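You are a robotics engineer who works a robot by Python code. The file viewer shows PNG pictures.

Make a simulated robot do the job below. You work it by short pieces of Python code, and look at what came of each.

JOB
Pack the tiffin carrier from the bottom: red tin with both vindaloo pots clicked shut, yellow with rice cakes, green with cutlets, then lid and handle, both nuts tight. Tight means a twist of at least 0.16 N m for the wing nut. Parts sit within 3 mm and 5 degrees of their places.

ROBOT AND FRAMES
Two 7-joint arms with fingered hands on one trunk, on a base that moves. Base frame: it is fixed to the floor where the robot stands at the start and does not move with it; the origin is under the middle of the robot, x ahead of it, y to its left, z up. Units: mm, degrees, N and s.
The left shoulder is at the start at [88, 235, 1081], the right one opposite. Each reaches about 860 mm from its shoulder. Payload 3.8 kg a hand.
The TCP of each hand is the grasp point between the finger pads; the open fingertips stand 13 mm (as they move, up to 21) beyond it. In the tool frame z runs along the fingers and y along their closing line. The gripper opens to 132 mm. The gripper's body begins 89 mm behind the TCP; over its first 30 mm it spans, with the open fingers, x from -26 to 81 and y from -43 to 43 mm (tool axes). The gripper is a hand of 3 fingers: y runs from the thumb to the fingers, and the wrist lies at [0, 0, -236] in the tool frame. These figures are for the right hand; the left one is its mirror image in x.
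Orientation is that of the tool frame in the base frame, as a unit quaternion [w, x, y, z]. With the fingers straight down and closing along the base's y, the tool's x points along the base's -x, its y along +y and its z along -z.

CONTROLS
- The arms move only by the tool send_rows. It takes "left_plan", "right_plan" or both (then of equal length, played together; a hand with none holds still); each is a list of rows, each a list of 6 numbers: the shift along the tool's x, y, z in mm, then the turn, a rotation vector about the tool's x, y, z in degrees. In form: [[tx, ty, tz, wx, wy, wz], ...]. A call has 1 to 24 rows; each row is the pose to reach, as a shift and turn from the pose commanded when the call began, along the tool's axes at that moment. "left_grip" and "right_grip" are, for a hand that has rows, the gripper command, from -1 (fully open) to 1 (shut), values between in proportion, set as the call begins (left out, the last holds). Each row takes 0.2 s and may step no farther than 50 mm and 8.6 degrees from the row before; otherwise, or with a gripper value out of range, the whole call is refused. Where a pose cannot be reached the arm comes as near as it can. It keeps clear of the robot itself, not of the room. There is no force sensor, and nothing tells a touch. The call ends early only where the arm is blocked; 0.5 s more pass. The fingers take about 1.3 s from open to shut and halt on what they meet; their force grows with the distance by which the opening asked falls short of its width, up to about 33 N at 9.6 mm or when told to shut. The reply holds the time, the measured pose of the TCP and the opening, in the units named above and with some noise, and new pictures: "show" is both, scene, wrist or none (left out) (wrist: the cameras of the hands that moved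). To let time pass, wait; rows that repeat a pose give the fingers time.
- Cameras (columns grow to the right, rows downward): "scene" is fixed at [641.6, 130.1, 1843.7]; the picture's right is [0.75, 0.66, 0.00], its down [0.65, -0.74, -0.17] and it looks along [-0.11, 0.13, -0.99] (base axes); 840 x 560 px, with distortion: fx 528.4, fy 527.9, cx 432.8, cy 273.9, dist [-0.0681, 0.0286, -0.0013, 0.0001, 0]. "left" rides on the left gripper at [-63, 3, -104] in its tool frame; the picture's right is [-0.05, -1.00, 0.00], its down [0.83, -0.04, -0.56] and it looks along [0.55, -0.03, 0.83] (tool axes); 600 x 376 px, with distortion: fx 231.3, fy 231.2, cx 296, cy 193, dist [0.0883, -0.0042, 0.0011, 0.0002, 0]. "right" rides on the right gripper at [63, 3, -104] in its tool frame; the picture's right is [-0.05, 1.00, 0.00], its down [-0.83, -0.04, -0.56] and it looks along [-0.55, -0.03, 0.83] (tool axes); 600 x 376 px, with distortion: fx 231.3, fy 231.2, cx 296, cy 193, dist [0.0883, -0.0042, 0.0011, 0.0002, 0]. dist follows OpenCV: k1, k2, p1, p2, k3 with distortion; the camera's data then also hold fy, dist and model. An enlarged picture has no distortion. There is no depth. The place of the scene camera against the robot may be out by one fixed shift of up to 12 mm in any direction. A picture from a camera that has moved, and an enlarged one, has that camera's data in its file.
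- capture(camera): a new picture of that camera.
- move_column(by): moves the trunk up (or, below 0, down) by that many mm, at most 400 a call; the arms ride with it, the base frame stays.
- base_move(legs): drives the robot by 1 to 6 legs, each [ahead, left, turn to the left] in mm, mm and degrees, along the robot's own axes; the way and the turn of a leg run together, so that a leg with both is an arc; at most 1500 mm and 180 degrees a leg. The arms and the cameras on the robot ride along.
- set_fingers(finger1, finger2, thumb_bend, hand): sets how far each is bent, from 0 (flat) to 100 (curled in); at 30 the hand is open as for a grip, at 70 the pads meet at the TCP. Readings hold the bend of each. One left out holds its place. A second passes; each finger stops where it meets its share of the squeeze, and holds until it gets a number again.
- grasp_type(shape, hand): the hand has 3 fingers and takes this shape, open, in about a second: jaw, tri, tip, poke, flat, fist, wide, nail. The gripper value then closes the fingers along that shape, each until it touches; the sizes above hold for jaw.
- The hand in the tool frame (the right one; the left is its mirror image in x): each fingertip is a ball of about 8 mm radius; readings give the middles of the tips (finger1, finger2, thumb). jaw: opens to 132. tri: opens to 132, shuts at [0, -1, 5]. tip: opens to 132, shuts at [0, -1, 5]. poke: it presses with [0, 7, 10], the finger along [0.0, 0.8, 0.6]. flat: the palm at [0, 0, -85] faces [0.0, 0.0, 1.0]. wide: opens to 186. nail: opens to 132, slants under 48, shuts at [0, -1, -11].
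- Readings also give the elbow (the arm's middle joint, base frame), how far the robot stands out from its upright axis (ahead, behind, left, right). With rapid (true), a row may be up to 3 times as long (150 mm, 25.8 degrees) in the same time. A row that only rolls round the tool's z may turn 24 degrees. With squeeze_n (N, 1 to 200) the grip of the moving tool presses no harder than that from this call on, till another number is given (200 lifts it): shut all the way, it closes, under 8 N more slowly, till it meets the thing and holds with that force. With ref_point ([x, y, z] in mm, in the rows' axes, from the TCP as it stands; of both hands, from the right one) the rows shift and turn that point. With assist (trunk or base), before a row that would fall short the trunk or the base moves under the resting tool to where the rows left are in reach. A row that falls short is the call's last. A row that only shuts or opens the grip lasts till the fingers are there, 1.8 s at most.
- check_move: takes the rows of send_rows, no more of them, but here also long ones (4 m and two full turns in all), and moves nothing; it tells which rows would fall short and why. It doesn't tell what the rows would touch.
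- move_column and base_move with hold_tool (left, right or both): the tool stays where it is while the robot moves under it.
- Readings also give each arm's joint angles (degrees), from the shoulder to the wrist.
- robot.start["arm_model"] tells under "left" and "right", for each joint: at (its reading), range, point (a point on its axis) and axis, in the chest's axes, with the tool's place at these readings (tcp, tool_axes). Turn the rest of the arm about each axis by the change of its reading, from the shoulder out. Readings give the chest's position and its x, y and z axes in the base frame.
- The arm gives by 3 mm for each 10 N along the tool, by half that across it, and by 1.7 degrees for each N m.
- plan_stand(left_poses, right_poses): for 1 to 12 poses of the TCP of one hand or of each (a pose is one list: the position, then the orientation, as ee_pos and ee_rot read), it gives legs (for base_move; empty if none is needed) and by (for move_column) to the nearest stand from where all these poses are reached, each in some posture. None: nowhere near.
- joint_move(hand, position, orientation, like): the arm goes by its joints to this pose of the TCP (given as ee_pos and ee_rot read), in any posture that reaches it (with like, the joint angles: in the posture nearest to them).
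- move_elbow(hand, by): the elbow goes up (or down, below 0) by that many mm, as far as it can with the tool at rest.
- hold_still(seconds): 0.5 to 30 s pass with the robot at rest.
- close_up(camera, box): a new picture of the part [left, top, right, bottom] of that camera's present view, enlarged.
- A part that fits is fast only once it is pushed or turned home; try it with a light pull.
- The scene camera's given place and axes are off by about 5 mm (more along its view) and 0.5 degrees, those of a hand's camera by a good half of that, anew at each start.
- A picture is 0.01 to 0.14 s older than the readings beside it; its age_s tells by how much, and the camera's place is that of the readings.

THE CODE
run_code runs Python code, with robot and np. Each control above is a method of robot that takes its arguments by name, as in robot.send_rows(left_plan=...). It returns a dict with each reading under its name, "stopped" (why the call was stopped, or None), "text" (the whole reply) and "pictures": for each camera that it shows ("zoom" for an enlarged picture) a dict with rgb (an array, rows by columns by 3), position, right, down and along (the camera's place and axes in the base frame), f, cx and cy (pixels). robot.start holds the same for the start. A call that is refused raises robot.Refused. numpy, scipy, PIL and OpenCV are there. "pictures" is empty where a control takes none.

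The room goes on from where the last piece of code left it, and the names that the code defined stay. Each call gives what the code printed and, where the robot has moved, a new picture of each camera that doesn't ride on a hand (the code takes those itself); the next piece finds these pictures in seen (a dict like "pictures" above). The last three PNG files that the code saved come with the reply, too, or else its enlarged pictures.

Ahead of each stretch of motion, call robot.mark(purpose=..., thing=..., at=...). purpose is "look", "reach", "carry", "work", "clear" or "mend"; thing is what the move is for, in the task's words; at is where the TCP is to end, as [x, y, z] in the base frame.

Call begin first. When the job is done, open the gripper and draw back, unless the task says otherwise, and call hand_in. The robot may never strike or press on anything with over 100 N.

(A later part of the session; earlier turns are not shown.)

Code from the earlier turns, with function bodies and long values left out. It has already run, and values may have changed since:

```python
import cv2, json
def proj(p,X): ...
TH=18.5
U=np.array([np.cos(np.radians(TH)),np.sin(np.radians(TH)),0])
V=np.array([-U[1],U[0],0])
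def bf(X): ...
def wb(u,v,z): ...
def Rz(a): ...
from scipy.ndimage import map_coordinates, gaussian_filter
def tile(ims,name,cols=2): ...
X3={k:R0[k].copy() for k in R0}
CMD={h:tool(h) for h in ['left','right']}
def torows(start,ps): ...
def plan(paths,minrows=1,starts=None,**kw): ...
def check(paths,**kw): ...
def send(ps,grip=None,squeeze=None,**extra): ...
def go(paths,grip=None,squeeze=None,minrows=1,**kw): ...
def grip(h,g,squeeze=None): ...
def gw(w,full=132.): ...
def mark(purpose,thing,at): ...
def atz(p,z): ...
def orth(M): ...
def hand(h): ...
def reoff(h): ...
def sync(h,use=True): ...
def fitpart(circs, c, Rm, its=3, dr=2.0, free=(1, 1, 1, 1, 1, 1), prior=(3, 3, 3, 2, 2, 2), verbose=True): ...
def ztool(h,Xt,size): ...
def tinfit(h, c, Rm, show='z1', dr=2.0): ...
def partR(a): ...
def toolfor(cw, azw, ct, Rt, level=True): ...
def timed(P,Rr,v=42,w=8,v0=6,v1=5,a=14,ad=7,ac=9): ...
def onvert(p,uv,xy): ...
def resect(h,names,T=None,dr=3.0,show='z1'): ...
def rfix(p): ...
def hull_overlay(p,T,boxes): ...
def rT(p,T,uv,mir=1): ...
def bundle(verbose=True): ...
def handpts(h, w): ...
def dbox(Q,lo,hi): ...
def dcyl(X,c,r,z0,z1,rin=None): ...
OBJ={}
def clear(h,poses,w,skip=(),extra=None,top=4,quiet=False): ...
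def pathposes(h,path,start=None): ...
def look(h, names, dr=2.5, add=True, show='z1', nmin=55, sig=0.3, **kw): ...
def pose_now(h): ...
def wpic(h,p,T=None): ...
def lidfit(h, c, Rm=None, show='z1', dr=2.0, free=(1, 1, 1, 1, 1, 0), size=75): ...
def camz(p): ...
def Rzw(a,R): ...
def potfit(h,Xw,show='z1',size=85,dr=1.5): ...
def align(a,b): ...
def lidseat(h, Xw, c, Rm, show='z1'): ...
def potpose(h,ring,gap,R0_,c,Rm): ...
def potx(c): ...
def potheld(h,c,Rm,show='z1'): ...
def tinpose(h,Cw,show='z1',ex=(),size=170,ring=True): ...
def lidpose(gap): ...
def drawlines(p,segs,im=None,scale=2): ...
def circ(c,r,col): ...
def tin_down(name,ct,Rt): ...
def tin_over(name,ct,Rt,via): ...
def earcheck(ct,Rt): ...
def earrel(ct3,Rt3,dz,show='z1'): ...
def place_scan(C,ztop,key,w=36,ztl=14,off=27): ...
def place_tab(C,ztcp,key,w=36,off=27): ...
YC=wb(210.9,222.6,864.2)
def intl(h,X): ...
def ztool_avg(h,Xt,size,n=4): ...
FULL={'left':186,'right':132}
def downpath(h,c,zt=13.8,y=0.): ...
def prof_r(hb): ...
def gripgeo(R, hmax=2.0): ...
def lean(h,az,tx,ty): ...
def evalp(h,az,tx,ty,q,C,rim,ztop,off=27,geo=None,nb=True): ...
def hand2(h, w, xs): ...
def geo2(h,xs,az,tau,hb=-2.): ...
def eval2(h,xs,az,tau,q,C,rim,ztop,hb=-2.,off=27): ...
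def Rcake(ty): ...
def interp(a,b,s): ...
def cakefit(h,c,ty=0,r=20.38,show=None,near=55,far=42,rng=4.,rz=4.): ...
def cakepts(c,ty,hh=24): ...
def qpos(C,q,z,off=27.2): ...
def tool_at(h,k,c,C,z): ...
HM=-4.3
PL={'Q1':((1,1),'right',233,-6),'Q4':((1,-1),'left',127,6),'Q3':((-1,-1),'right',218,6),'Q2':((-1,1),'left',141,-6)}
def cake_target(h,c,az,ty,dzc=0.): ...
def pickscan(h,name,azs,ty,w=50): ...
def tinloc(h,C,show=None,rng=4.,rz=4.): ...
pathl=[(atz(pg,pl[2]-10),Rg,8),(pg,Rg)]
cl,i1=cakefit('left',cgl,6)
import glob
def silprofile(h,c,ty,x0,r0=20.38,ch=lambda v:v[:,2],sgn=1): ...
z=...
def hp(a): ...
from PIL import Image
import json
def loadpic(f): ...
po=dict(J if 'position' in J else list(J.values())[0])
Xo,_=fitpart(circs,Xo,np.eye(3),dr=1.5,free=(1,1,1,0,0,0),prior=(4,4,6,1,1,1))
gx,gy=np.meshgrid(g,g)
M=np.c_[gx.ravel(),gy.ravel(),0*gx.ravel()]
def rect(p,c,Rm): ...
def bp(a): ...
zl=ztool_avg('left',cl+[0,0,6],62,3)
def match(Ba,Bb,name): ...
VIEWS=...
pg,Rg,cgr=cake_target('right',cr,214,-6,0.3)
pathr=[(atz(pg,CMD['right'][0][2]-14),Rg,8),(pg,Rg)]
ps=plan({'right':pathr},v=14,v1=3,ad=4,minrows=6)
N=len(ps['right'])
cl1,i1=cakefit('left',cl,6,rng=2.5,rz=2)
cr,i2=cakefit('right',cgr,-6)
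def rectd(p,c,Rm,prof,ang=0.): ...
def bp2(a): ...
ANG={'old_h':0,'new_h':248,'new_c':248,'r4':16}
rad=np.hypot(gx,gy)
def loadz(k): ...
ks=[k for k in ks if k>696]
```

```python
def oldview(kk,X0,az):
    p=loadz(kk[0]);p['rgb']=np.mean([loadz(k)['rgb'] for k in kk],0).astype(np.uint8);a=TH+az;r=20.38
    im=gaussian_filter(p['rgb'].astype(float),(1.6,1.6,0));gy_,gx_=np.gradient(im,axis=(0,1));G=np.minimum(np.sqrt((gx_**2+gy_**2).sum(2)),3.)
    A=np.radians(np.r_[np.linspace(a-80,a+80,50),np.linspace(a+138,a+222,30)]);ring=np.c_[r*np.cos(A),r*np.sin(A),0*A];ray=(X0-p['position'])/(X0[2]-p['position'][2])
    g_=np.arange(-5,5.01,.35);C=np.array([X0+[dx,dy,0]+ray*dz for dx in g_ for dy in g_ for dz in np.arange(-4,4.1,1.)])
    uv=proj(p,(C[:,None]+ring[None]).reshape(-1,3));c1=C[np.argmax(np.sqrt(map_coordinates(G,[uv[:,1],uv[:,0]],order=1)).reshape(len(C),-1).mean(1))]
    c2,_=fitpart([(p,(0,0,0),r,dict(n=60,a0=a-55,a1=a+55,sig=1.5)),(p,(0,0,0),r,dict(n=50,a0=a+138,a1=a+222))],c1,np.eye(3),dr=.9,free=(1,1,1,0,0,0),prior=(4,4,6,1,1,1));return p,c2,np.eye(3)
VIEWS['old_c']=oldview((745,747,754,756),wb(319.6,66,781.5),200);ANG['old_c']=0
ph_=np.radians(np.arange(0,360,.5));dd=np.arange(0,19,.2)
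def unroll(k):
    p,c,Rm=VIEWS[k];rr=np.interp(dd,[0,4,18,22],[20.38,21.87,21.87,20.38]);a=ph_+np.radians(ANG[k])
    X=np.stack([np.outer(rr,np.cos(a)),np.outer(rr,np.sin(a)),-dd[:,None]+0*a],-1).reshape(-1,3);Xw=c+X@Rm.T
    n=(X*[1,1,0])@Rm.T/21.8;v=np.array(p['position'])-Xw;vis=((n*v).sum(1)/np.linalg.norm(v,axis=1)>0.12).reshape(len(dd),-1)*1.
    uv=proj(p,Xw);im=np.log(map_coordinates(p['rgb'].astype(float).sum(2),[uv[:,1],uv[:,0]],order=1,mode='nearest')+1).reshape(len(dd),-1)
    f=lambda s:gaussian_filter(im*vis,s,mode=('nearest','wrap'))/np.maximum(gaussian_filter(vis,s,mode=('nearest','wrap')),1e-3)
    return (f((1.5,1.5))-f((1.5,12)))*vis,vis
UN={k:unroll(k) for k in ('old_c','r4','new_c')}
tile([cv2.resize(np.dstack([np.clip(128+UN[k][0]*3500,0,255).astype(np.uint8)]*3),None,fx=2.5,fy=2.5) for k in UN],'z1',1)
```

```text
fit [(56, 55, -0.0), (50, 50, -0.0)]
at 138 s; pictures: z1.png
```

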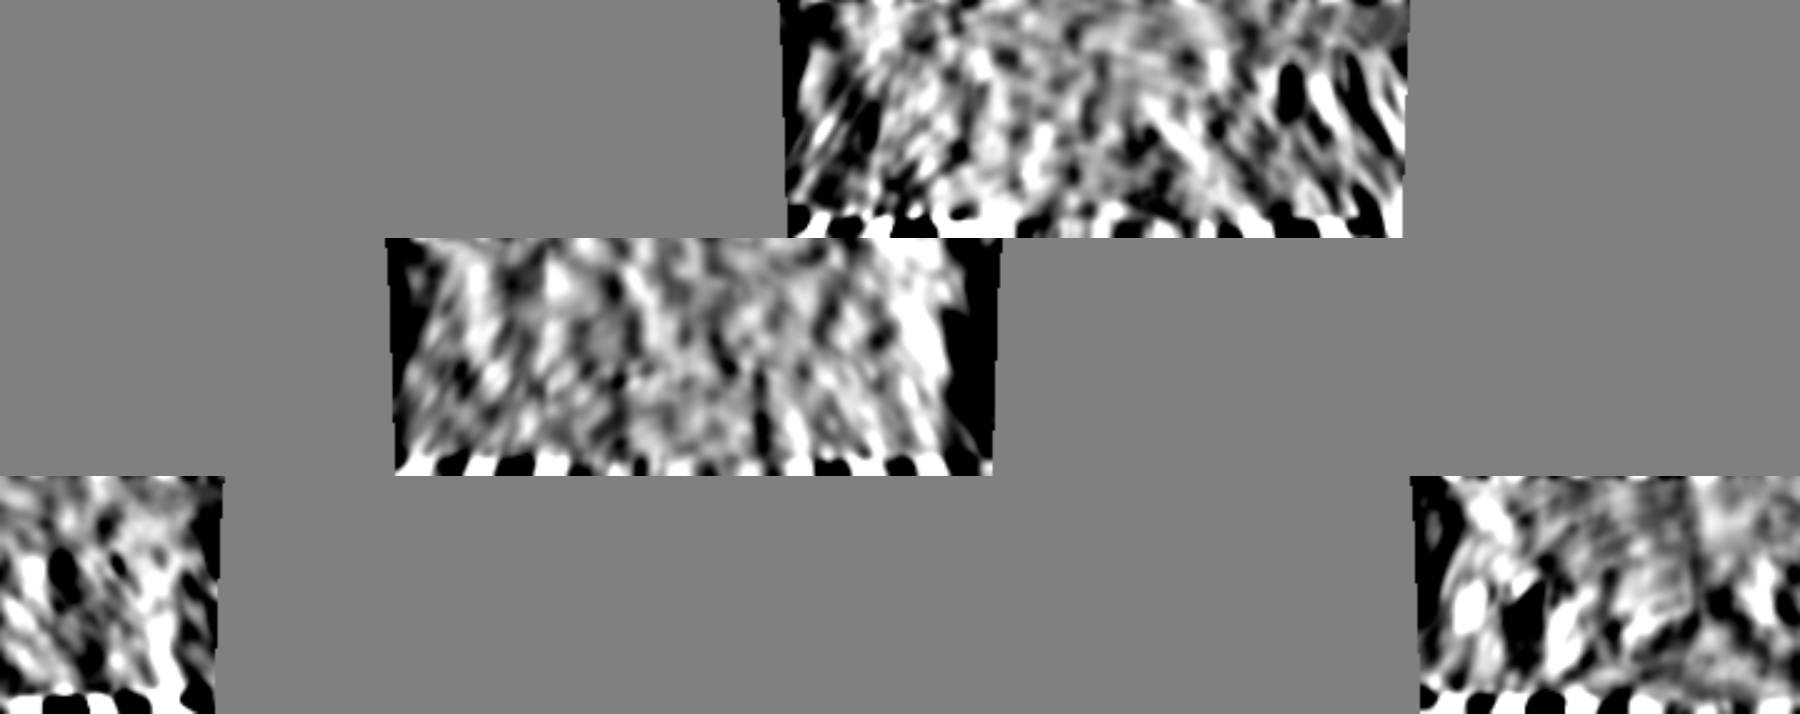

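```python
def bp3(a): m=(rad<19.8)*1.;f=lambda s:gaussian_filter(np.log(a)*m,s)/np.maximum(gaussian_filter(m,s),1e-3);return f(1.8)-f(5)
ang=np.degrees(np.arctan2(gy,gx))%360
for rf in (13,15,16,17,18):
    pr=lambda r:np.interp(r,[0,rf,20.38],[2,2,0]);m=(rad>13)&(rad<19)
    a=bp3(rectd(*VIEWS['old_c'],pr,0));b=bp3(rectd(*VIEWS['new_c'],pr,248));c_=bp3(rectd(*VIEWS['r4'],pr,16));d_=bp3(rectd(*VIEWS['old_h'],pr,0))
    print(rf,[round(np.corrcoef(a[m],q[m])[0,1],2) for q in (b,c_,d_)],round(np.corrcoef(d_[m],b[m])[0,1],2))
rf=16;pr=lambda r:np.interp(r,[0,rf,20.38],[2,2,0])
I={k:bp3(rectd(*VIEWS[k],pr,ANG[k])) for k in VIEWS}
for a,b in (('old_h','new_c'),('old_h','new_h'),('old_h','r4'),('new_h','r4')):
    print(a,b,[round(np.corrcoef(I[a][m],I[b][m])[0,1],2) for m in [(rad>14)&(rad<19)&(ang>=s)&(ang<s+30) for s in range(0,360,30)]])
tile([cv2.resize(np.dstack([np.clip(128+I[k]*(rad<20)*7000,0,255).astype(np.uint8)]*3),None,fx=3,fy=3) for k in ('old_h','new_h','r4')],'z1',3)
```

```text
13 [np.float64(0.33), np.float64(0.25), np.float64(0.31)] 0.45
15 [np.float64(0.51), np.float64(0.34), np.float64(0.34)] 0.52
16 [np.float64(0.54), np.float64(0.36), np.float64(0.35)] 0.52
17 [np.float64(0.49), np.float64(0.37), np.float64(0.36)] 0.47
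18 [np.float64(0.36), np.float64(0.32), np.float64(0.35)] 0.41
old_h new_c [np.float64(0.53), np.float64(0.87), np.float64(0.59), np.float64(0.24), np.float64(0.9), np.float64(0.83), np.float64(0.83), np.float64(0.79), np.float64(0.9), np.float64(0.93), np.float64(0.96), np.float64(0.85)]
old_h new_h [np.float64(0.59), np.float64(0.83), np.float64(0.51), np.float64(0.29), np.float64(0.89), np.float64(0.91), np.float64(0.87), np.float64(0.64), np.float64(0.91), np.float64(0.92), np.float64(0.94), np.float64(0.84)]
old_h r4 [np.float64(0.41), np.float64(0.67), np.float64(0.2), np.float64(0.0), np.float64(0.48), np.float64(0.79), np.float64(0.62), np.float64(0.69), np.float64(0.8), np.float64(0.76), np.float64(0.78), np.float64(0.41)]
new_h r4 [np.float64(0.16), np.float64(0.66), np.float64(0.7), np.float64(0.64), np.float64(0.36), np.float64(0.67), np.float64(0.54), np.float64(0.52), np.float64(0.79), np.float64(0.75), np.float64(0.67), np.float64(0.51)]
at 138 s; pictures: z1.png
```

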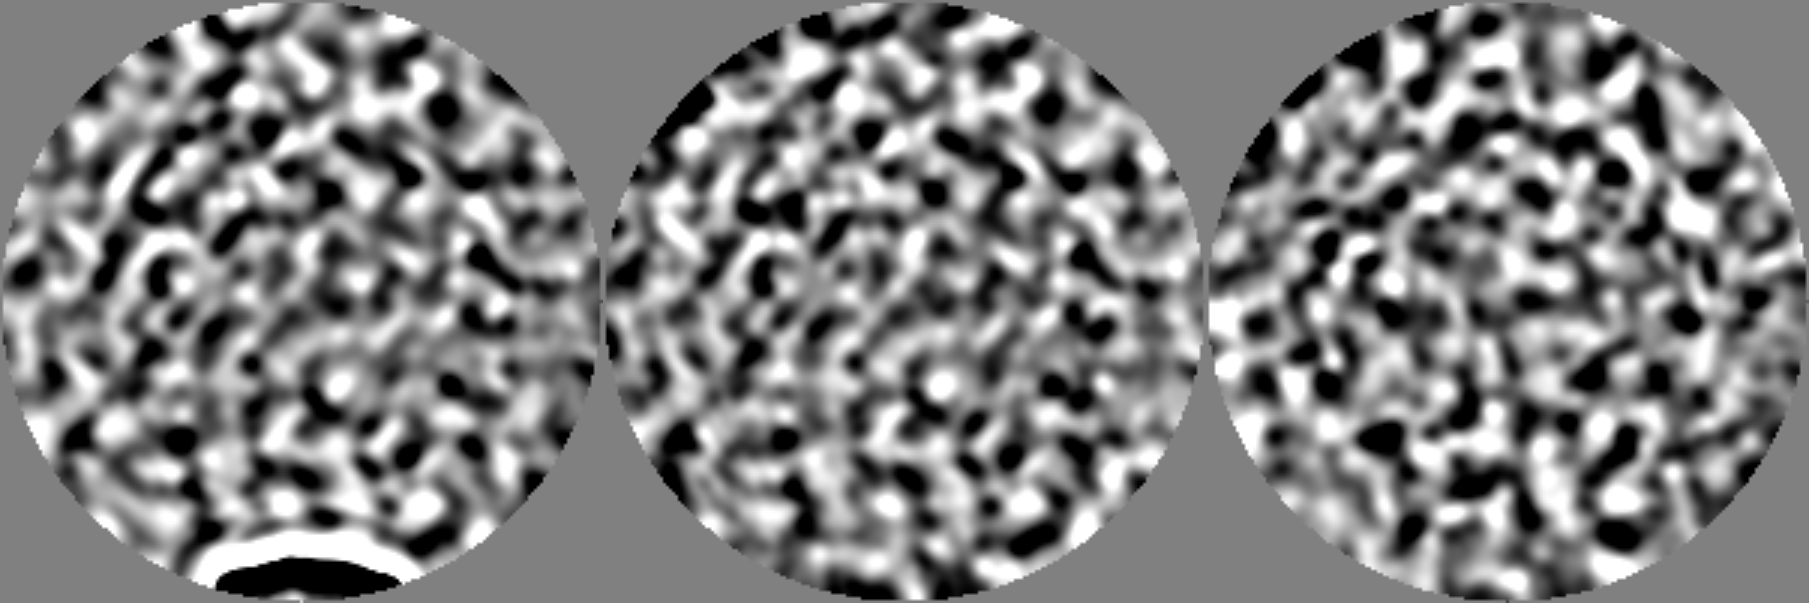

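```python
mark('carry','rice cake',wb(238,250,868))
pr0,Rr0=CMD['right'];pl0,Rl0=CMD['left']
grip('right',gw(28),squeeze=8);hand('right')
send({'right':[(pr0+[0,0,d],Rr0) for d in (3,10,20)],'left':[(pl0+[0,0,d],Rl0) for d in (3,10,20)]});hand('left');hand('right');sync('left');sync('right')
cl,i1=cakefit('left',cl1,6,rng=2.5,rz=3);cr,i2=cakefit('right',cr,-6,rng=2.5,rz=3);tile([i1,i2],'z1',2)
```

```text
right at [289.7 110.3 780.3] err [ 0.81  1.31 -1.83] [0.04 0.11 0.07] w 36.4 q [99.6, 52.9, -71.2, 89.1, 82.4, -80.1, -67.5]
right clock 138.9 w 36.4 bend [59.0, 59.0, 59.0] [[12.6, 26.0, 5.3], [-11.3, 26.3, 5.4], [-0.4, -27.1, 4.0]]
right at [288.7 108.2 802.4] err [ 0.51 -0.99  0.27] [0.04 0.11 0.07] w 36.6 q [101.1, 54.0, -70.0, 89.9, 83.9, -82.2, -67.6]
left at [393.7 436.7 801.2] err [ 0.5  -0.54  1.68] [-0.06 -0.19 -0.03] w 36.7 q [103.7, 50.3, -71.7, 60.1, -90.1, 80.2, 75.4]
left clock 139.9 w 36.7 bend [59.0, 59.0, 59.0] [[-12.1, 26.4, 5.4], [11.6, 26.6, 4.9], [0.0, -26.0, 3.5]]
right clock 139.9 w 36.6 bend [59.0, 59.0, 59.0] [[12.6, 26.0, 5.3], [-11.3, 26.3, 5.4], [-0.4, -27.1, 4.0]]
left cam [ 1.03 -1.49  2.93] read [ 0.5  -0.54  1.68] rot [-0.08 -0.24 -0.04]
right cam [ 0.87 -2.01  1.46] read [ 0.51 -0.99  0.27] rot [-0.01  0.1   0.03]
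  fit [(47, 40, -0.0), (50, 50, -0.0)]
  cake left in tool [ 0.89  1.31 -2.42] board [393.04 435.48 803.  ]
  fit [(60, 60, -0.0), (48, 44, 0.02)]
  cake right in tool [ 0.21  0.89 -2.26] board [287.76 109.14 804.72]
at 140 s; pictures: scene, z1.png
```

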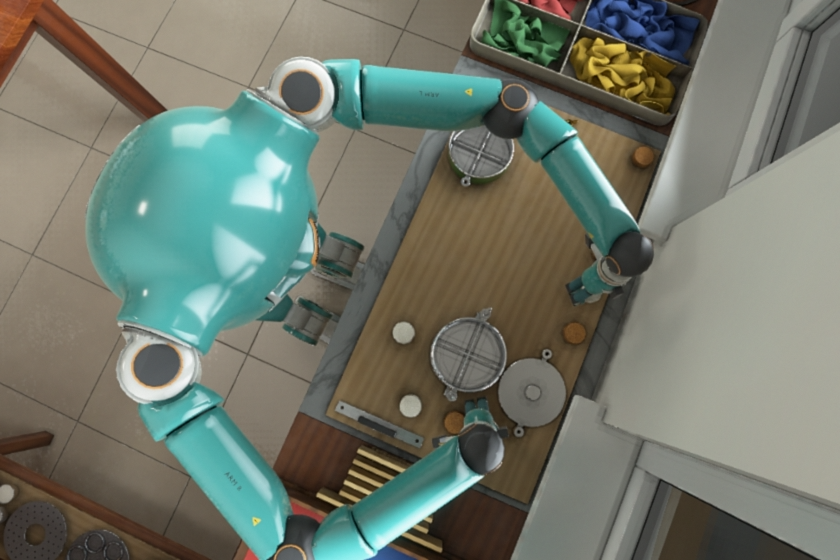

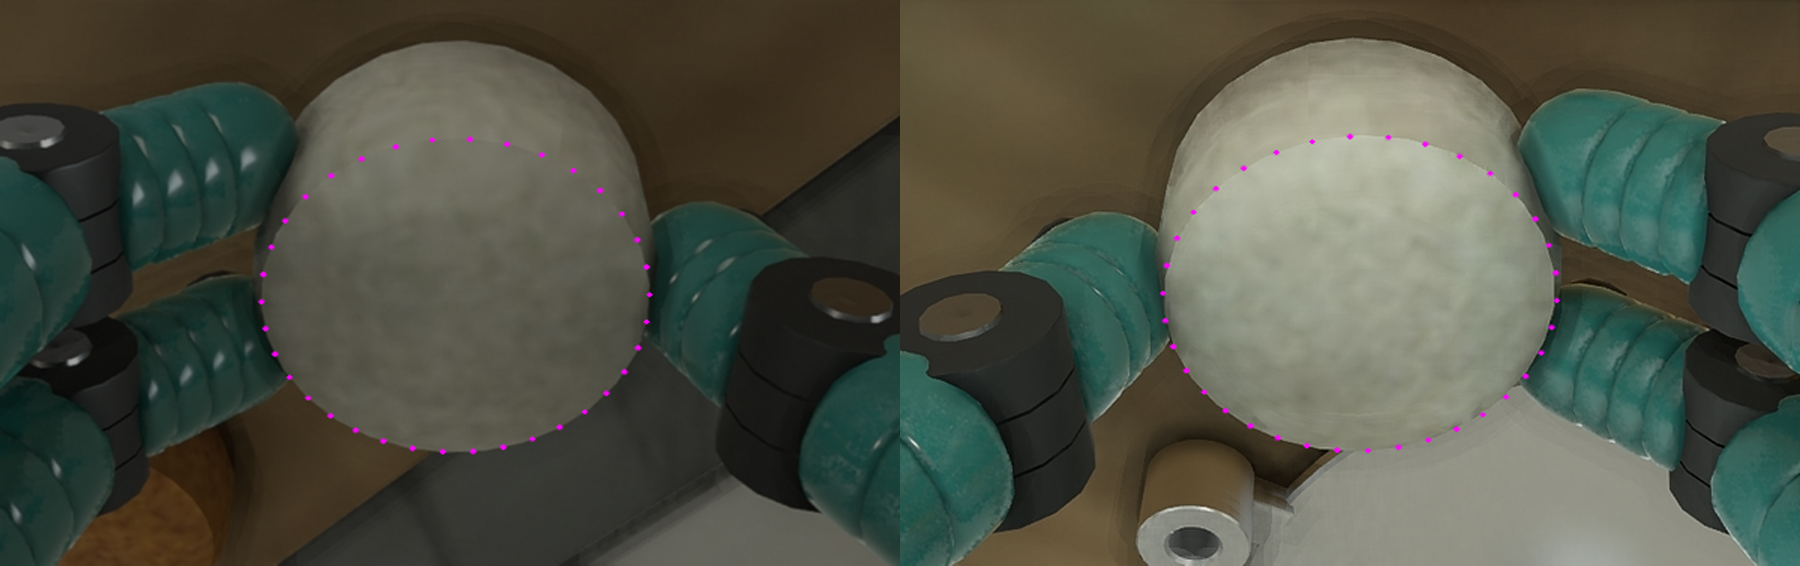

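```python
def onray(h,c,z):
    o=np.array([63. if h=='right' else -63.,3,-104]);return o+(np.array(c)-o)*(z-o[2])/(c[2]-o[2])
cr=onray('right',cr,-1.25);cl=onray('left',cl,-1.93)
def rel_z(h,k,c,C,key,w=42,gap=0.4):
    for z in np.arange(C[2]-8,C[2]+15,.25):
        p,R=tool_at(h,k,c,C,z);o=dict(clear(h,[(p,R)],w,quiet=True))
        if o[key]>=gap: return z
def carry(h,k,c,C,key,name,vias,hh=24,other=None,grip=None,up=10,go_=True,v=40):
    z=rel_z(h,k,c,C,key);ph,Rh=tool_at(h,k,c,C,z+up);p0,R0=CMD[h];zt=C[2]+hh+16
    path=[(atz(p,zt+dz),interp((p0,R0),(ph,Rh),s)[1],b) for p,dz,s,b in vias]+[(atz(ph,zt),Rh,14),(ph,Rh)]
    print('release top edge at rim +',z-C[2]);o=clear(h,pathposes(h,path),38,extra=cakepts(c,PL[k][3],hh),skip=(name,),top=5);r=check({h:path})
    assert o[0][1]>2.5 and 'every row' in r['text']
    if not go_: return path
    mark('carry','rice cake' if name[0]=='r' else 'cutlet',ph-[0,0,up]);P={h:path};P.update(other or {})
    go(P,grip=grip,v=v,v1=4);OBJ.pop(name,None)
    for q in P: hand(q);sync(q)
    return path
path=carry('right','Q1',cr,YC,'yel','rice3',[(wb(296,112,0),-8,.2,45),(wb(262,200,0),6,1,40)])
cr2,i2=cakefit('right',cr,-6,rng=2.5,rz=3);ct_,i1=tinloc('right',YC);tile([i1,i2],'z1',2)
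```

```text
release top edge at rim + 4.5
  clear right [('yel', 5.1), ('rodBt', 6.7), ('cut1', 7.5), ('stack', 15.7), ('yelE1', 17.0)]
13 rows; every row is in reach
right fingertips at the last pose, as now bent (base frame): [[667.0, 222.0, 871.0], [674.0, 245.0, 873.0], [721.0, 216.0, 873.0]]
right at [236.8 247.2 876.6] err [-1.33 -2.26 -0.81] [-0.04 -0.24 -0.09] w 36.6 q [112.3, 39.8, -68.9, 91.2, 88.5, -89.3, -69.0]
right clock 142.9 w 36.6 bend [59.0, 59.0, 59.0] [[12.6, 26.0, 5.3], [-11.3, 26.3, 5.4], [-0.4, -27.1, 4.0]]
right cam [-1.48 -1.92 -2.02] read [-1.33 -2.26 -0.81] rot [-0.08 -0.2  -0.1 ]
  fit [(39, 36, -0.0), (48, 42, 0.02)]
  cake right in tool [ 0.25  0.89 -2.4 ] board [236.99 248.47 879.18]
  fit [(101, 82, -0.0)]
  tin in tool [36.65  7.01  7.68] board shift [0.04 1.49 1.13]
at 143 s; pictures: scene
```

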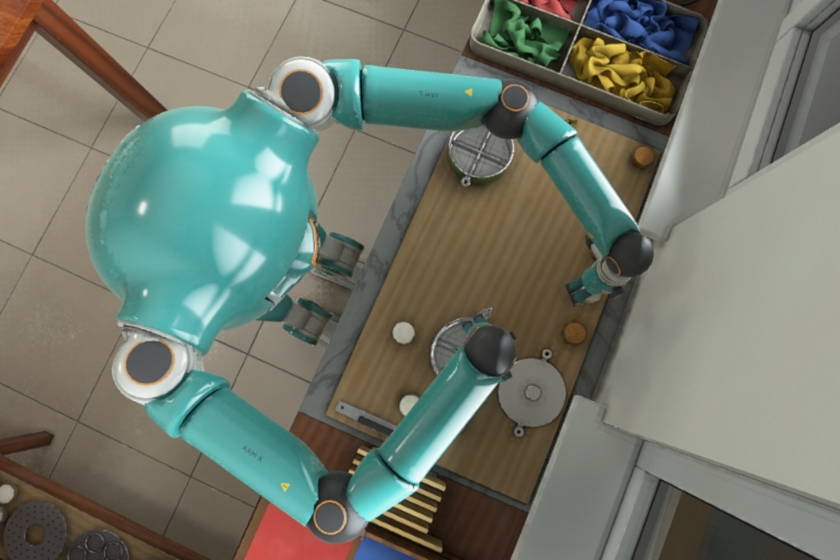

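```python
def put_cake(h,k,c,ct_,C,key,dz=0.,wopen=43,show='z1',top=24):
    z=rel_z(h,k,c,C,key)+dz;T=pose_now(h);cur=T[1]@(c-ct_);d=qpos(C,PL[k][0],z)-C-cur;print('move',np.array([d@U,d@V,d[2]]))
    p0,R0=CMD[h];pg=p0+d
    send({h:[(p0+d*[.7,.7,.3],R0),(p0+d*[1,1,.7],R0),(p0+d*[1,1,.92],R0),(pg,R0)]});sync(h)
    ct2,i1=tinloc(h,C);T=pose_now(h);cur=T[1]@(c-ct2);print('before release',np.array([cur@U,cur@V,cur[2]]))
    e=(qpos(C,PL[k][0],0)-C-cur)*[1,1,0]
    if np.linalg.norm(e)>1.6: print('OFF',e);return None
    grip(h,gw(wopen,FULL[h]));hand(h);sync(h)
    return landed(h,k,C,top,show)
def landed(h,k,C,top=24,show='z1',r=20.38):
    ct2,i1=tinloc(h,C);T=pose_now(h)
    c2,i2=cakefit(h,ct2+T[1].T@(qpos(C,PL[k][0],C[2]-38+top)-C),PL[k][3],r=r,rng=5,rz=3);cur=T[1]@(c2-ct2);print('LANDED',np.array([cur@U,cur@V,cur[2]]))
    tile([i1,i2],show,2);return cur
cur=put_cake('right','Q1',cr,ct_,YC,'yel',dz=-0.5)
```

```text
move [ 0.81  2.06 -8.77]
right at [238.8 251.4 868.2] err [-0.77  0.21 -0.29] [-0.03 -0.19 -0.07] w 36.6 q [111.9, 38.9, -69.3, 90.6, 87.8, -88.7, -69.0]
right cam [-1.72  0.45  0.99] read [-0.77  0.21 -0.29] rot [-0.07 -0.17 -0.03]
  fit [(115, 88, 0.02)]
  tin in tool [38.94  5.01 -0.28] board shift [0.84 0.67 0.67]
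before release [26.81 28.67  5.09]
OFF [ 1.03 -1.37 -0.  ]
at 144 s; pictures: scene, 884_zoom.png
```

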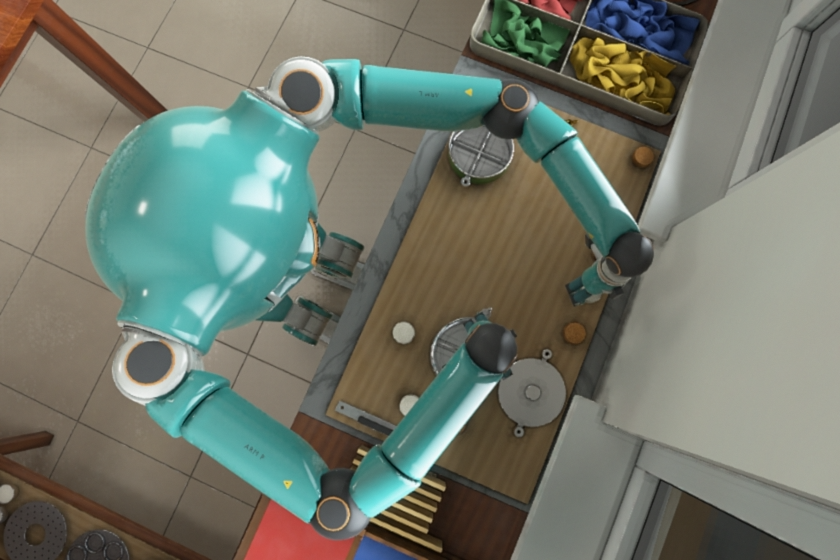

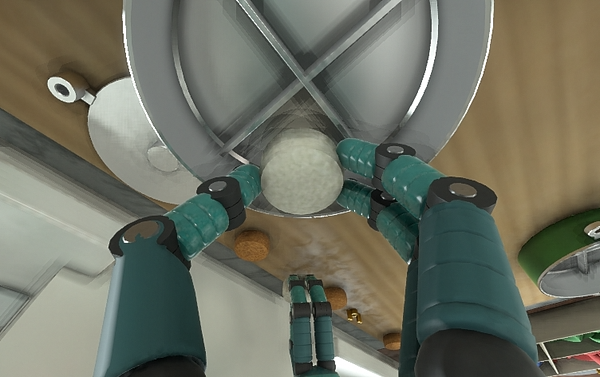

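```python
p0,R0=CMD['right'];pg=p0+0.3*U-0.9*V-[0,0,1.8]
send({'right':[(pg,R0)]});sync('right');ct2,i1=tinloc('right',YC);T=pose_now('right');cur=T[1]@(cr-ct2);print('before release',np.array([cur@U,cur@V,cur[2]]))
grip('right',gw(43));hand('right');sync('right');cur=landed('right','Q1',YC)
```

```text
right at [238.2 250.7 866.2] err [-1.68  0.14 -0.58] [ 0.02  0.01 -0.05] w 36.6 q [111.6, 39.0, -69.4, 90.6, 87.6, -88.5, -69.1]
right cam [-1.33  0.53 -0.48] read [-1.68  0.14 -0.58] rot [-0.01  0.   -0.05]
  fit [(100, 80, 0.01)]
  tin in tool [38.44  6.01 -2.43] board shift [0.25 0.7  0.72]
before release [27.48 27.83  2.89]
right at [238.3 250.4 866.3] err [-1.29 -0.16 -0.37] [ 0.02  0.01 -0.04] w 40.7 q [111.6, 39.1, -69.4, 90.7, 87.6, -88.5, -69.1]
right clock 145.6 w 40.7 bend [57.0, 57.0, 58.0] [[11.3, 29.0, 6.8], [-10.8, 29.5, 4.7], [-0.3, -30.2, 3.8]]
right cam [-0.95  0.27 -0.25] read [-1.29 -0.16 -0.37] rot [-0.    0.   -0.03]
  fit [(111, 94, -0.0)]
  tin in tool [37.91  6.67 -2.33] board shift [0.02 1.38 0.62]
  fit [(60, 60, 0.0), (33, 22, -0.03)]
  cake right in tool [-2.67 -0.62 16.9 ] board [242.3  253.36 849.94]
LANDED [ 31.38  29.38 -14.88]
at 146 s; pictures: scene
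```

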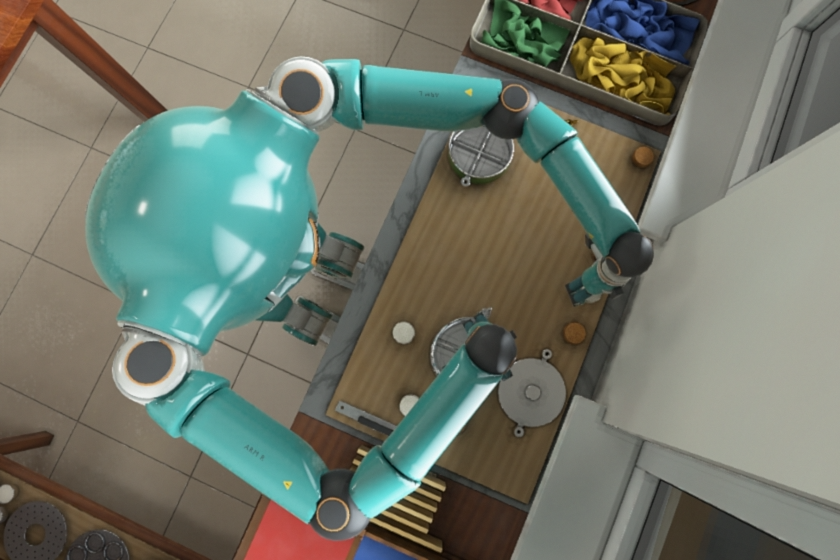

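```python
ct2,i1=tinloc('right',YC);T=pose_now('right');c2,i2=cakefit('right',np.array([-2.67,-.62,16.9]),-6,rng=2,rz=2)
z=ztool_avg('right',np.array([10,0,25.]),120,3)
tile([i2,cv2.resize(z['rgb'],None,fx=2,fy=2,interpolation=cv2.INTER_CUBIC)],'z1',2)
```

```text
fit [(109, 93, -0.01)]
  tin in tool [37.9   6.67 -2.33] board shift [0.03 1.39 0.62]
  fit [(60, 60, 0.0), (27, 12, -0.02)]
  cake right in tool [-2.38 -0.65 16.13] board [242.1  253.05 850.68]
at 146 s; pictures: none, as the robot has not moved
```

```python
def tile(ims,name,cols=2):
    h=max(i.shape[0] for i in ims);w=max(i.shape[1] for i in ims);rows=(len(ims)+cols-1)//cols
    o=np.zeros((rows*h,cols*w,3),np.uint8)
    for k,i in enumerate(ims): o[k//cols*h:k//cols*h+i.shape[0],k%cols*w:k%cols*w+i.shape[1]]=i
    s=min(1,1800/o.shape[1],1800/o.shape[0])
    if s<1: o=cv2.resize(o,None,fx=s,fy=s,interpolation=cv2.INTER_AREA)
    Image.fromarray(o).save(name+'.png')
tile([i2,cv2.resize(z['rgb'],None,fx=1.5,fy=1.5,interpolation=cv2.INTER_CUBIC)],'z1',2)
```

```text
at 146 s; pictures: z1.png
```

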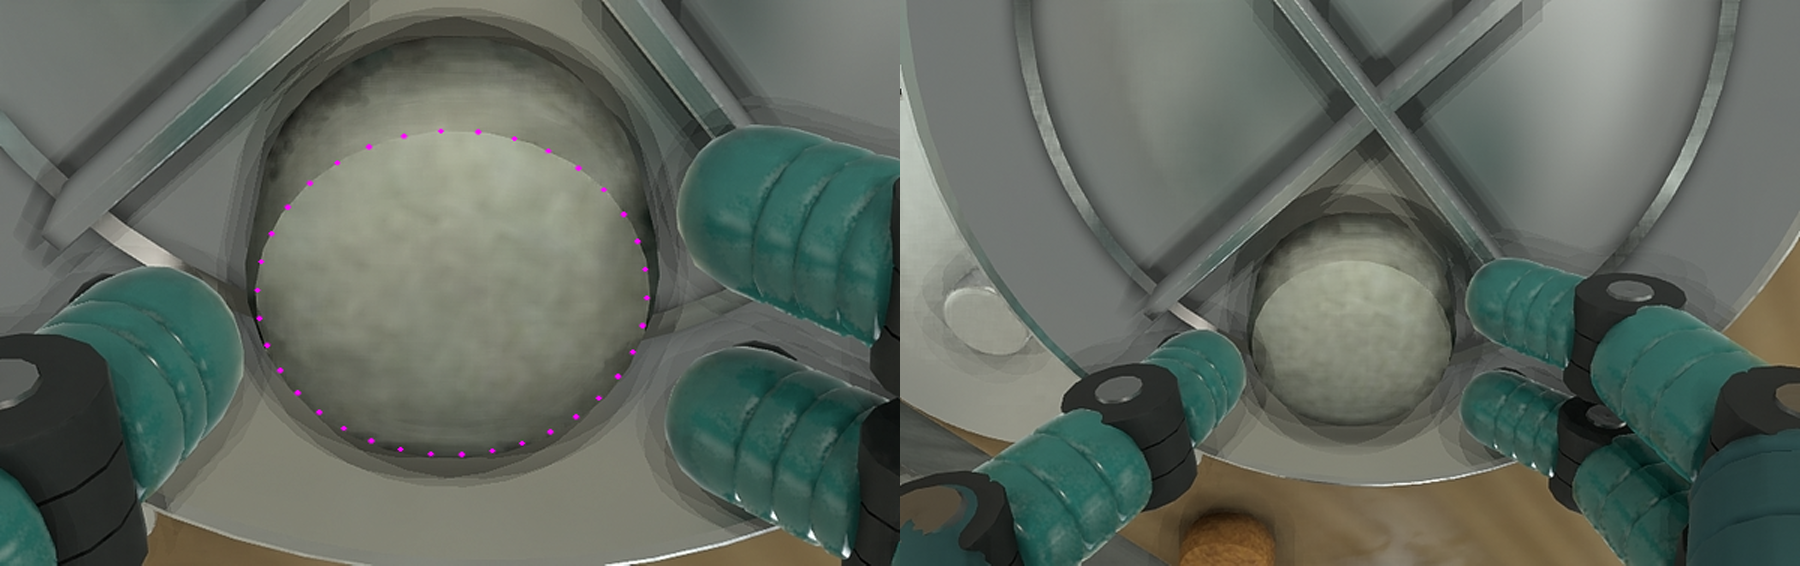

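```python
p0,R0=CMD['right'];T=pose_now('right');c2=np.array([-2.55,-.63,16.55])
d=T[1]@(c2-np.array([-0.3,-0.3,14.9]));print(np.array([d@U,d@V,d[2]]))
mark('mend','rice cake',p0+d)
send({'right':[(p0+d*[.1,.1,0],R0),(p0+d*[.7,.7,.3],R0),(p0+d,R0)]},grip={'right':gw(27)},squeeze=200);hand('right');sync('right')
ct2,i1=tinloc('right',YC);c2,i2=cakefit('right',np.array([-.3,-.3,14.9]),-6,rng=2.5,rz=2);T=pose_now('right');cur=T[1]@(c2-ct2);print('rel',np.array([cur@U,cur@V,cur[2]]));tile([i1,i2],'z1',2)
```

```text
[ 1.72  1.72 -1.41]
right at [241.2 252.5 864.2] err [-0.19  0.73 -0.92] [ 0.02  0.01 -0.03] w 27.2 q [111.6, 38.7, -69.4, 89.9, 87.5, -88.5, -69.5]
right clock 146.9 w 27.2 bend [62.0, 62.0, 62.0] [[12.4, 21.2, 4.6], [-12.0, 21.6, 4.5], [0.3, -23.3, 4.2]]
right cam [ 0.12 -1.   -0.6 ] read [-0.19  0.73 -0.92] rot [0.   0.02 0.  ]
  fit [(98, 82, 0.0)]
  tin in tool [40.44  7.69 -3.66] board shift [-0.41  1.38  0.03]
  fit [(57, 56, -0.0), (37, 37, -0.01)]
  cake right in tool [ 0.46  0.43 13.23] board [241.31 252.73 851.62]
rel [ 30.83  28.76 -12.61]
at 147 s; pictures: scene, z1.png
```

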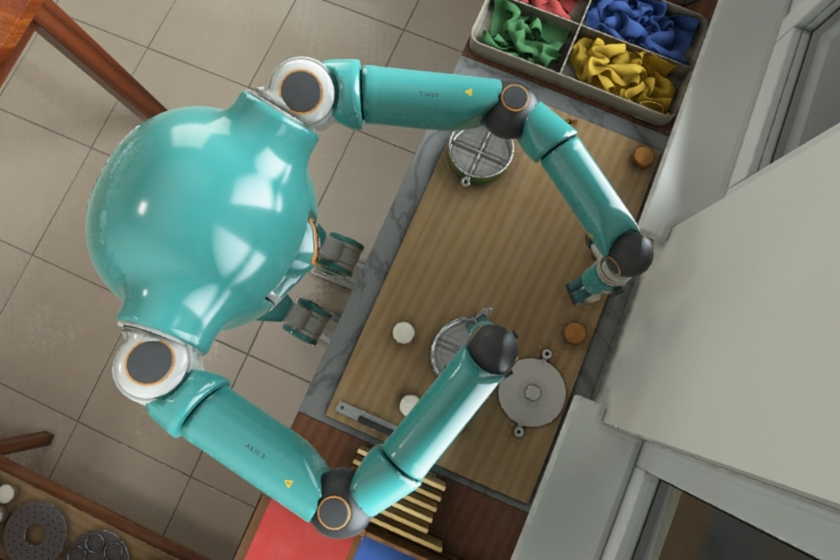

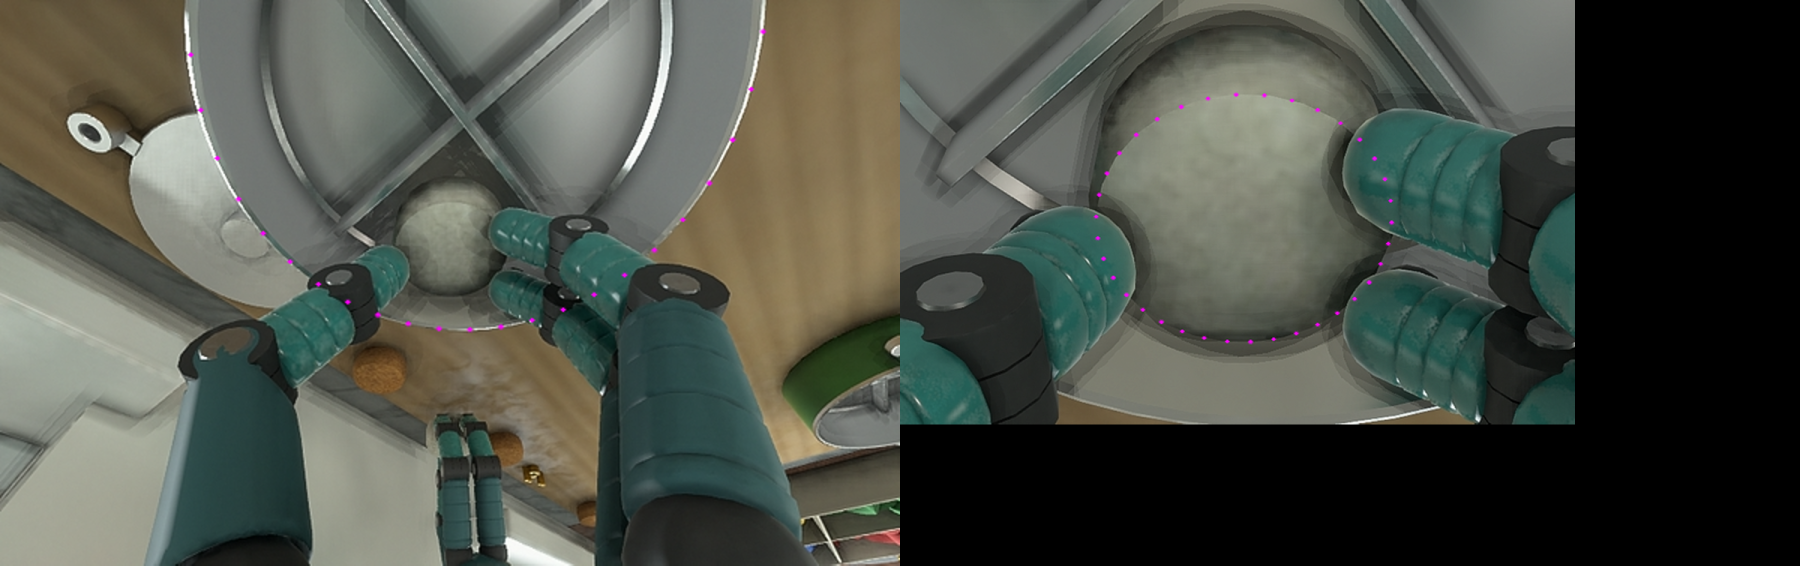

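```python
p0,R0=CMD['right'];d=-4.2*U-1.9*V
mark('mend','rice cake',p0+d)
send({'right':[(p0,R0),(p0+d*.15,R0),(p0+d*.5,R0),(p0+d*.85,R0),(p0+d,R0)]},grip={'right':gw(20.5)},squeeze=200);hand('right');sync('right',False)
ct2,i1=tinloc('right',YC);c2,i2=cakefit('right',np.array([0,0,14.5]),-6,rng=4,rz=1.5);T=pose_now('right');cur=T[1]@(onray('right',c2,c2[2])-ct2);print('rel',np.array([cur@U,cur@V,cur[2]]));tile([i2],'z1',1)
```

```text
right at [237.7 251.1 867.6] err [0.38 1.41 2.52] [ 0.06 -0.25 -0.04] w 21.2 q [111.6, 39.3, -69.2, 91.4, 87.5, -88.7, -68.6]
right clock 148.6 w 21.2 bend [64.0, 64.0, 64.0] [[11.6, 17.0, 5.2], [-11.9, 18.3, 5.0], [-0.4, -18.8, 3.3]]
right cam [-0.76  0.07  3.53] read [0.38 1.41 2.52] rot [ 0.06 -0.23 -0.03]
  fit [(106, 88, 0.01)]
  tin in tool [35.76  5.77 -0.89] board shift [-0.06  2.93  0.34]
  fit [(52, 35, 0.0), (37, 18, -0.02)]
  cake right in tool [ 5.14 -4.04 11.54] board [237.85 244.92 855.5 ]
rel [27.02 19.39 -9.04]
at 149 s; pictures: scene, z1.png
```

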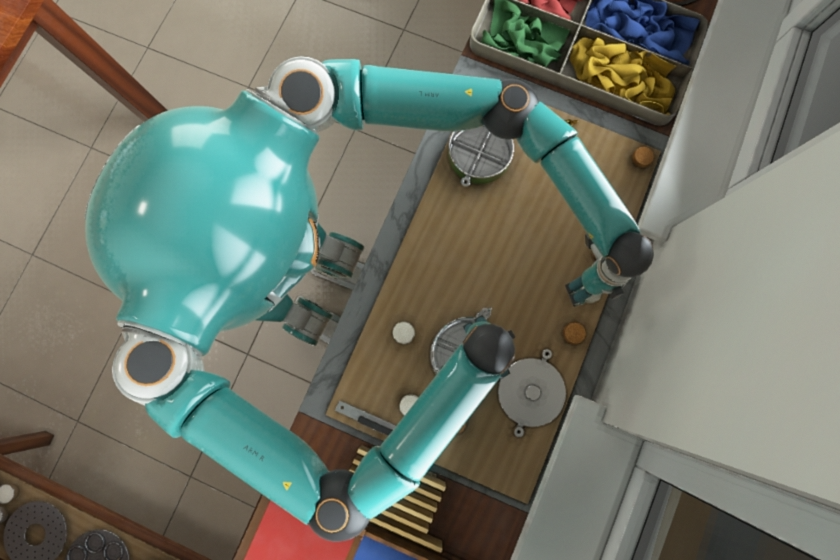

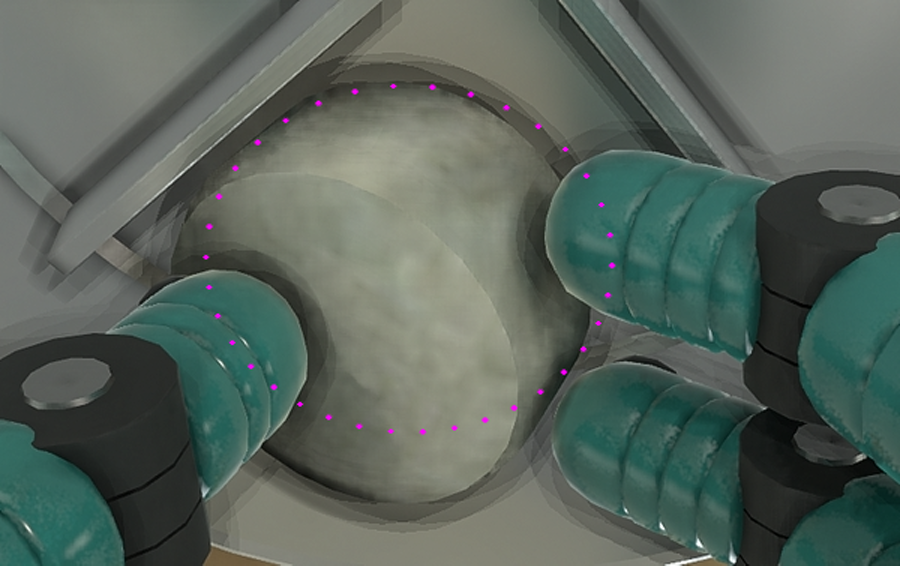

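```python
p0,R0=CMD['right']
mark('mend','rice cake',p0+[0,0,7])
send({'right':[(p0+[0,0,2.5],R0),(p0+[0,0,5],R0),(p0+[0,0,7],R0)]},grip={'right':gw(36)});hand('right');sync('right')
ct2,i1=tinloc('right',YC);T=pose_now('right');c2,i2=cakefit('right',ct2+T[1].T@(qpos(YC,(1,1),850.2)-YC),-6,rng=6,rz=2);cur=T[1]@(c2-ct2);print('rel',np.array([cur@U,cur@V,cur[2]]));tile([i2],'z1',1)
```

```text
right at [237.9 250.4 871.9] err [ 0.78  0.81 -0.18] [-0.   -0.16 -0.04] w 36.3 q [112.0, 39.3, -68.8, 91.0, 88.1, -89.2, -68.9]
right clock 149.9 w 36.3 bend [59.0, 59.0, 59.0] [[12.5, 26.5, 4.9], [-11.9, 26.4, 4.5], [0.2, -27.6, 4.6]]
right cam [ 0.55  0.41 -0.24] read [ 0.78  0.81 -0.18] rot [ 0.   -0.16 -0.02]
  fit [(113, 101, 0.0)]
  tin in tool [36.86  6.1   4.58] board shift [-0.45  2.15 -0.67]
  fit [(58, 57, 0.0), (40, 28, -0.03)]
  cake right in tool [-0.86 -0.41 21.38] board [239.36 252.13 850.83]
rel [ 28.91  27.38 -12.7 ]
at 150 s; pictures: scene, z1.png
```

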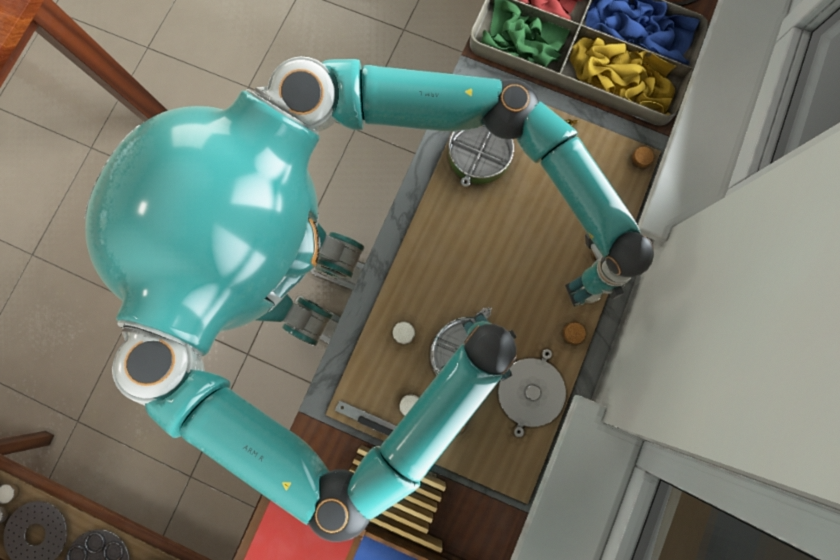

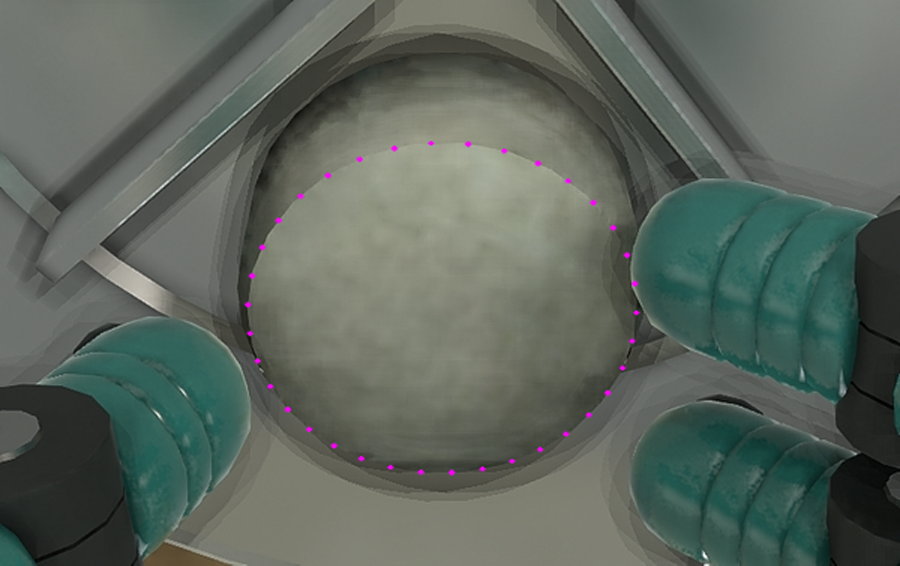

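```python
OBJ['c1']=(qpos(YC,(1,1),0,28),22,826,852,None);OBJ.pop('rice3',None)
def rel_z(h,k,c,C,key,w=46,gap=0.3):
    for z in np.arange(C[2]-8,C[2]+20,.25):
        p,R=tool_at(h,k,c,C,z);o=dict(clear(h,[(p,R)],w,quiet=True))
        if o[key]>=gap: return z
pickscan('right','rice2',range(178,240,10),6)
def hoverpose(h,name,az,ty,up=42):
    R=lean(h,az,0,ty);return X3[name]-R@gripgeo(R,HM)[1]+[0,0,up],R
ph,R=hoverpose('right','rice2',218,6);p0,R0=CMD['right']
pathr=[(atz(p0-6*U-8*V,900),R0,14),(wb(150,190,905),interp((p0,R0),(ph,R),.7)[1],40),(atz(ph,880),R,25),(ph,R)]
clear('right',pathposes('right',pathr),50,top=5);check({'right':pathr})
pathl=carry('left','Q4',cl,YC,'yel','rice4',[(wb(385,415,0),-20,.2,50),(wb(290,235,0),6,1,50)],go_=False,up=8)
def armgap(ps):
    out=[]
    for (pl,Rl),(pr,Rr) in zip(ps['left'],ps['right']):
        A=handpts('left',44);B=handpts('right',44);Xa=pl+A[:,:3]@Rl.T;Xb=pr+B[:,:3]@Rr.T
        out.append((np.linalg.norm(Xa[:,None]-Xb[None],axis=2)-A[:,3][:,None]-B[:,3][None]).min())
    return np.round(out)
ps=plan({'left':pathl,'right':pathr},v=40,v1=4);print(armgap(ps))
```

```text
178 [('handle', -8.9), ('board', 9.2), ('stack', 16.3), ('yel', 17.1)]
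188 [('handle', -7.8), ('board', 9.2), ('stack', 18.5), ('yel', 19.5)]
198 [('handle', 0.1), ('board', 9.2), ('rodAt', 20.0), ('stack', 23.0)]
208 [('handle', 8.3), ('board', 9.2), ('rodAt', 11.8), ('stack', 29.3)]
218 [('rodAt', 7.0), ('board', 9.2), ('handle', 16.2), ('stack', 37.0)]
228 [('rodAt', 7.7), ('board', 9.2), ('handle', 23.5), ('cut1', 38.0)]
238 [('board', 9.2), ('rodAt', 13.6), ('handle', 29.8), ('cut1', 30.9)]
  clear right [('rodAt', -1.3), ('yel', 0.6), ('rodBt', 6.3), ('c1', 10.2), ('yelE2', 12.1)]
14 rows; every row is in reach
right fingertips at the last pose, as now bent (base frame): [[633.0, 46.0, 819.0], [646.0, 66.0, 816.0], [684.0, 27.0, 819.0]]
release top edge at rim + 5.75
  clear left [('yel', 4.9), ('rodAt', 6.2), ('c1', 13.0), ('yelE1', 18.4), ('board', 20.4)]
15 rows; left hand would fall short: row 9, 10, 11, 12, 13, 14, 15 (row 9: the arm would meet the other arm; short by 9.0 mm and 0.0 degrees; the last pose is in reach with the trunk moved by -200.0 mm; with assist the robot looks for a place from which the rows are in reach)
left fingertips at the last pose, as now bent (base frame): [[686.0, 160.0, 869.0], [705.0, 146.0, 872.0], [726.0, 196.0, 872.0]]
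Traceback (most recent call last):
  File "code138", line 12, in <module>
    pathl=carry('left','Q4',cl,YC,'yel','rice4',[(wb(385,415,0),-20,.2,50),(wb(290,235,0),6,1,50)],go_=False,up=8)
  File "code130", line 12, in carry
    assert o[0][1]>2.5 and 'every row' in r['text']
           ^^^^^^^^^^^^^^^^^^^^^^^^^^^^^^^^^^^^^^^^
AssertionError
at 150 s; pictures: scene
```

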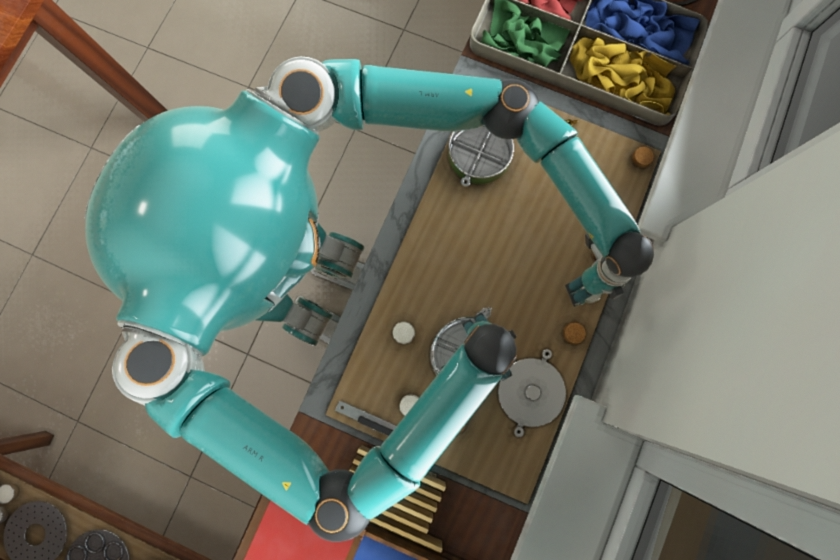

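```python
def carrypath(h,k,c,C,key,name,vias,hh=24,up=8):
    z=rel_z(h,k,c,C,key);ph,Rh=tool_at(h,k,c,C,z+up);p0,R0=CMD[h];zt=C[2]+hh+16
    path=[(atz(p,zt+dz),interp((p0,R0),(ph,Rh),s)[1],b) for p,dz,s,b in vias]+[(atz(ph,zt),Rh,14),(ph,Rh)]
    o=clear(h,pathposes(h,path),38,extra=cakepts(c,PL[k][3],hh),skip=(name,),top=5);assert o[0][1]>2.5
    return path
def pad(ps,delay={}):
    ps={h:[CMD[h]]*delay.get(h,0)+list(v) for h,v in ps.items()};N=max(len(v) for v in ps.values())
    return {h:v+[v[-1]]*(N-len(v)) for h,v in ps.items()}
def checkps(ps):
    N=len(next(iter(ps.values())));idx=np.unique(np.linspace(0,N-1,min(N,24)).round().astype(int))
    r=robot.check_move(**{h+'_plan':torows(CMD[h],[ps[h][i] for i in idx]) for h in ps});print(N,'rows;',r['text'].split('\n')[0]);return 'fall short' not in r['text']
ph,R=hoverpose('right','rice2',232,6);p0,R0=CMD['right']
pathr=[(atz(p0-3*U-6*V,898),R0,14),(wb(128,215,905),interp((p0,R0),(ph,R),.5)[1],45),(atz(ph-10*U+5*V,885),R,30),(ph,R)]
o=clear('right',pathposes('right',pathr),44,top=5)
pathl=carrypath('left','Q4',cl,YC,'yel','rice4',[(wb(385,415,0),-20,.2,50),(wb(290,235,0),6,1,50)])
ps=pad({'right':plan({'right':pathr},v=42)['right'],'left':plan({'left':pathl},v=40,v1=4)['left']},{'left':2});print(armgap(ps));ok=checkps(ps)
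```

```text
clear right [('yel', 1.9), ('rodBt', 6.4), ('c1', 8.7), ('rodAt', 13.3), ('yelE2', 13.7)]
  clear left [('yel', 4.9), ('rodAt', 6.2), ('c1', 13.0), ('yelE1', 18.4), ('board', 20.4)]
Traceback (most recent call last):
  File "code139", line 16, in <module>
    ps=pad({'right':plan({'right':pathr},v=42)['right'],'left':plan({'left':pathl},v=40,v1=4)['left']},{'left':2});print(armgap(ps));ok=checkps(ps)
                                                                                                                         ^^^^^^
NameError: name 'armgap' is not defined
at 150 s; pictures: none, as the robot has not moved
```

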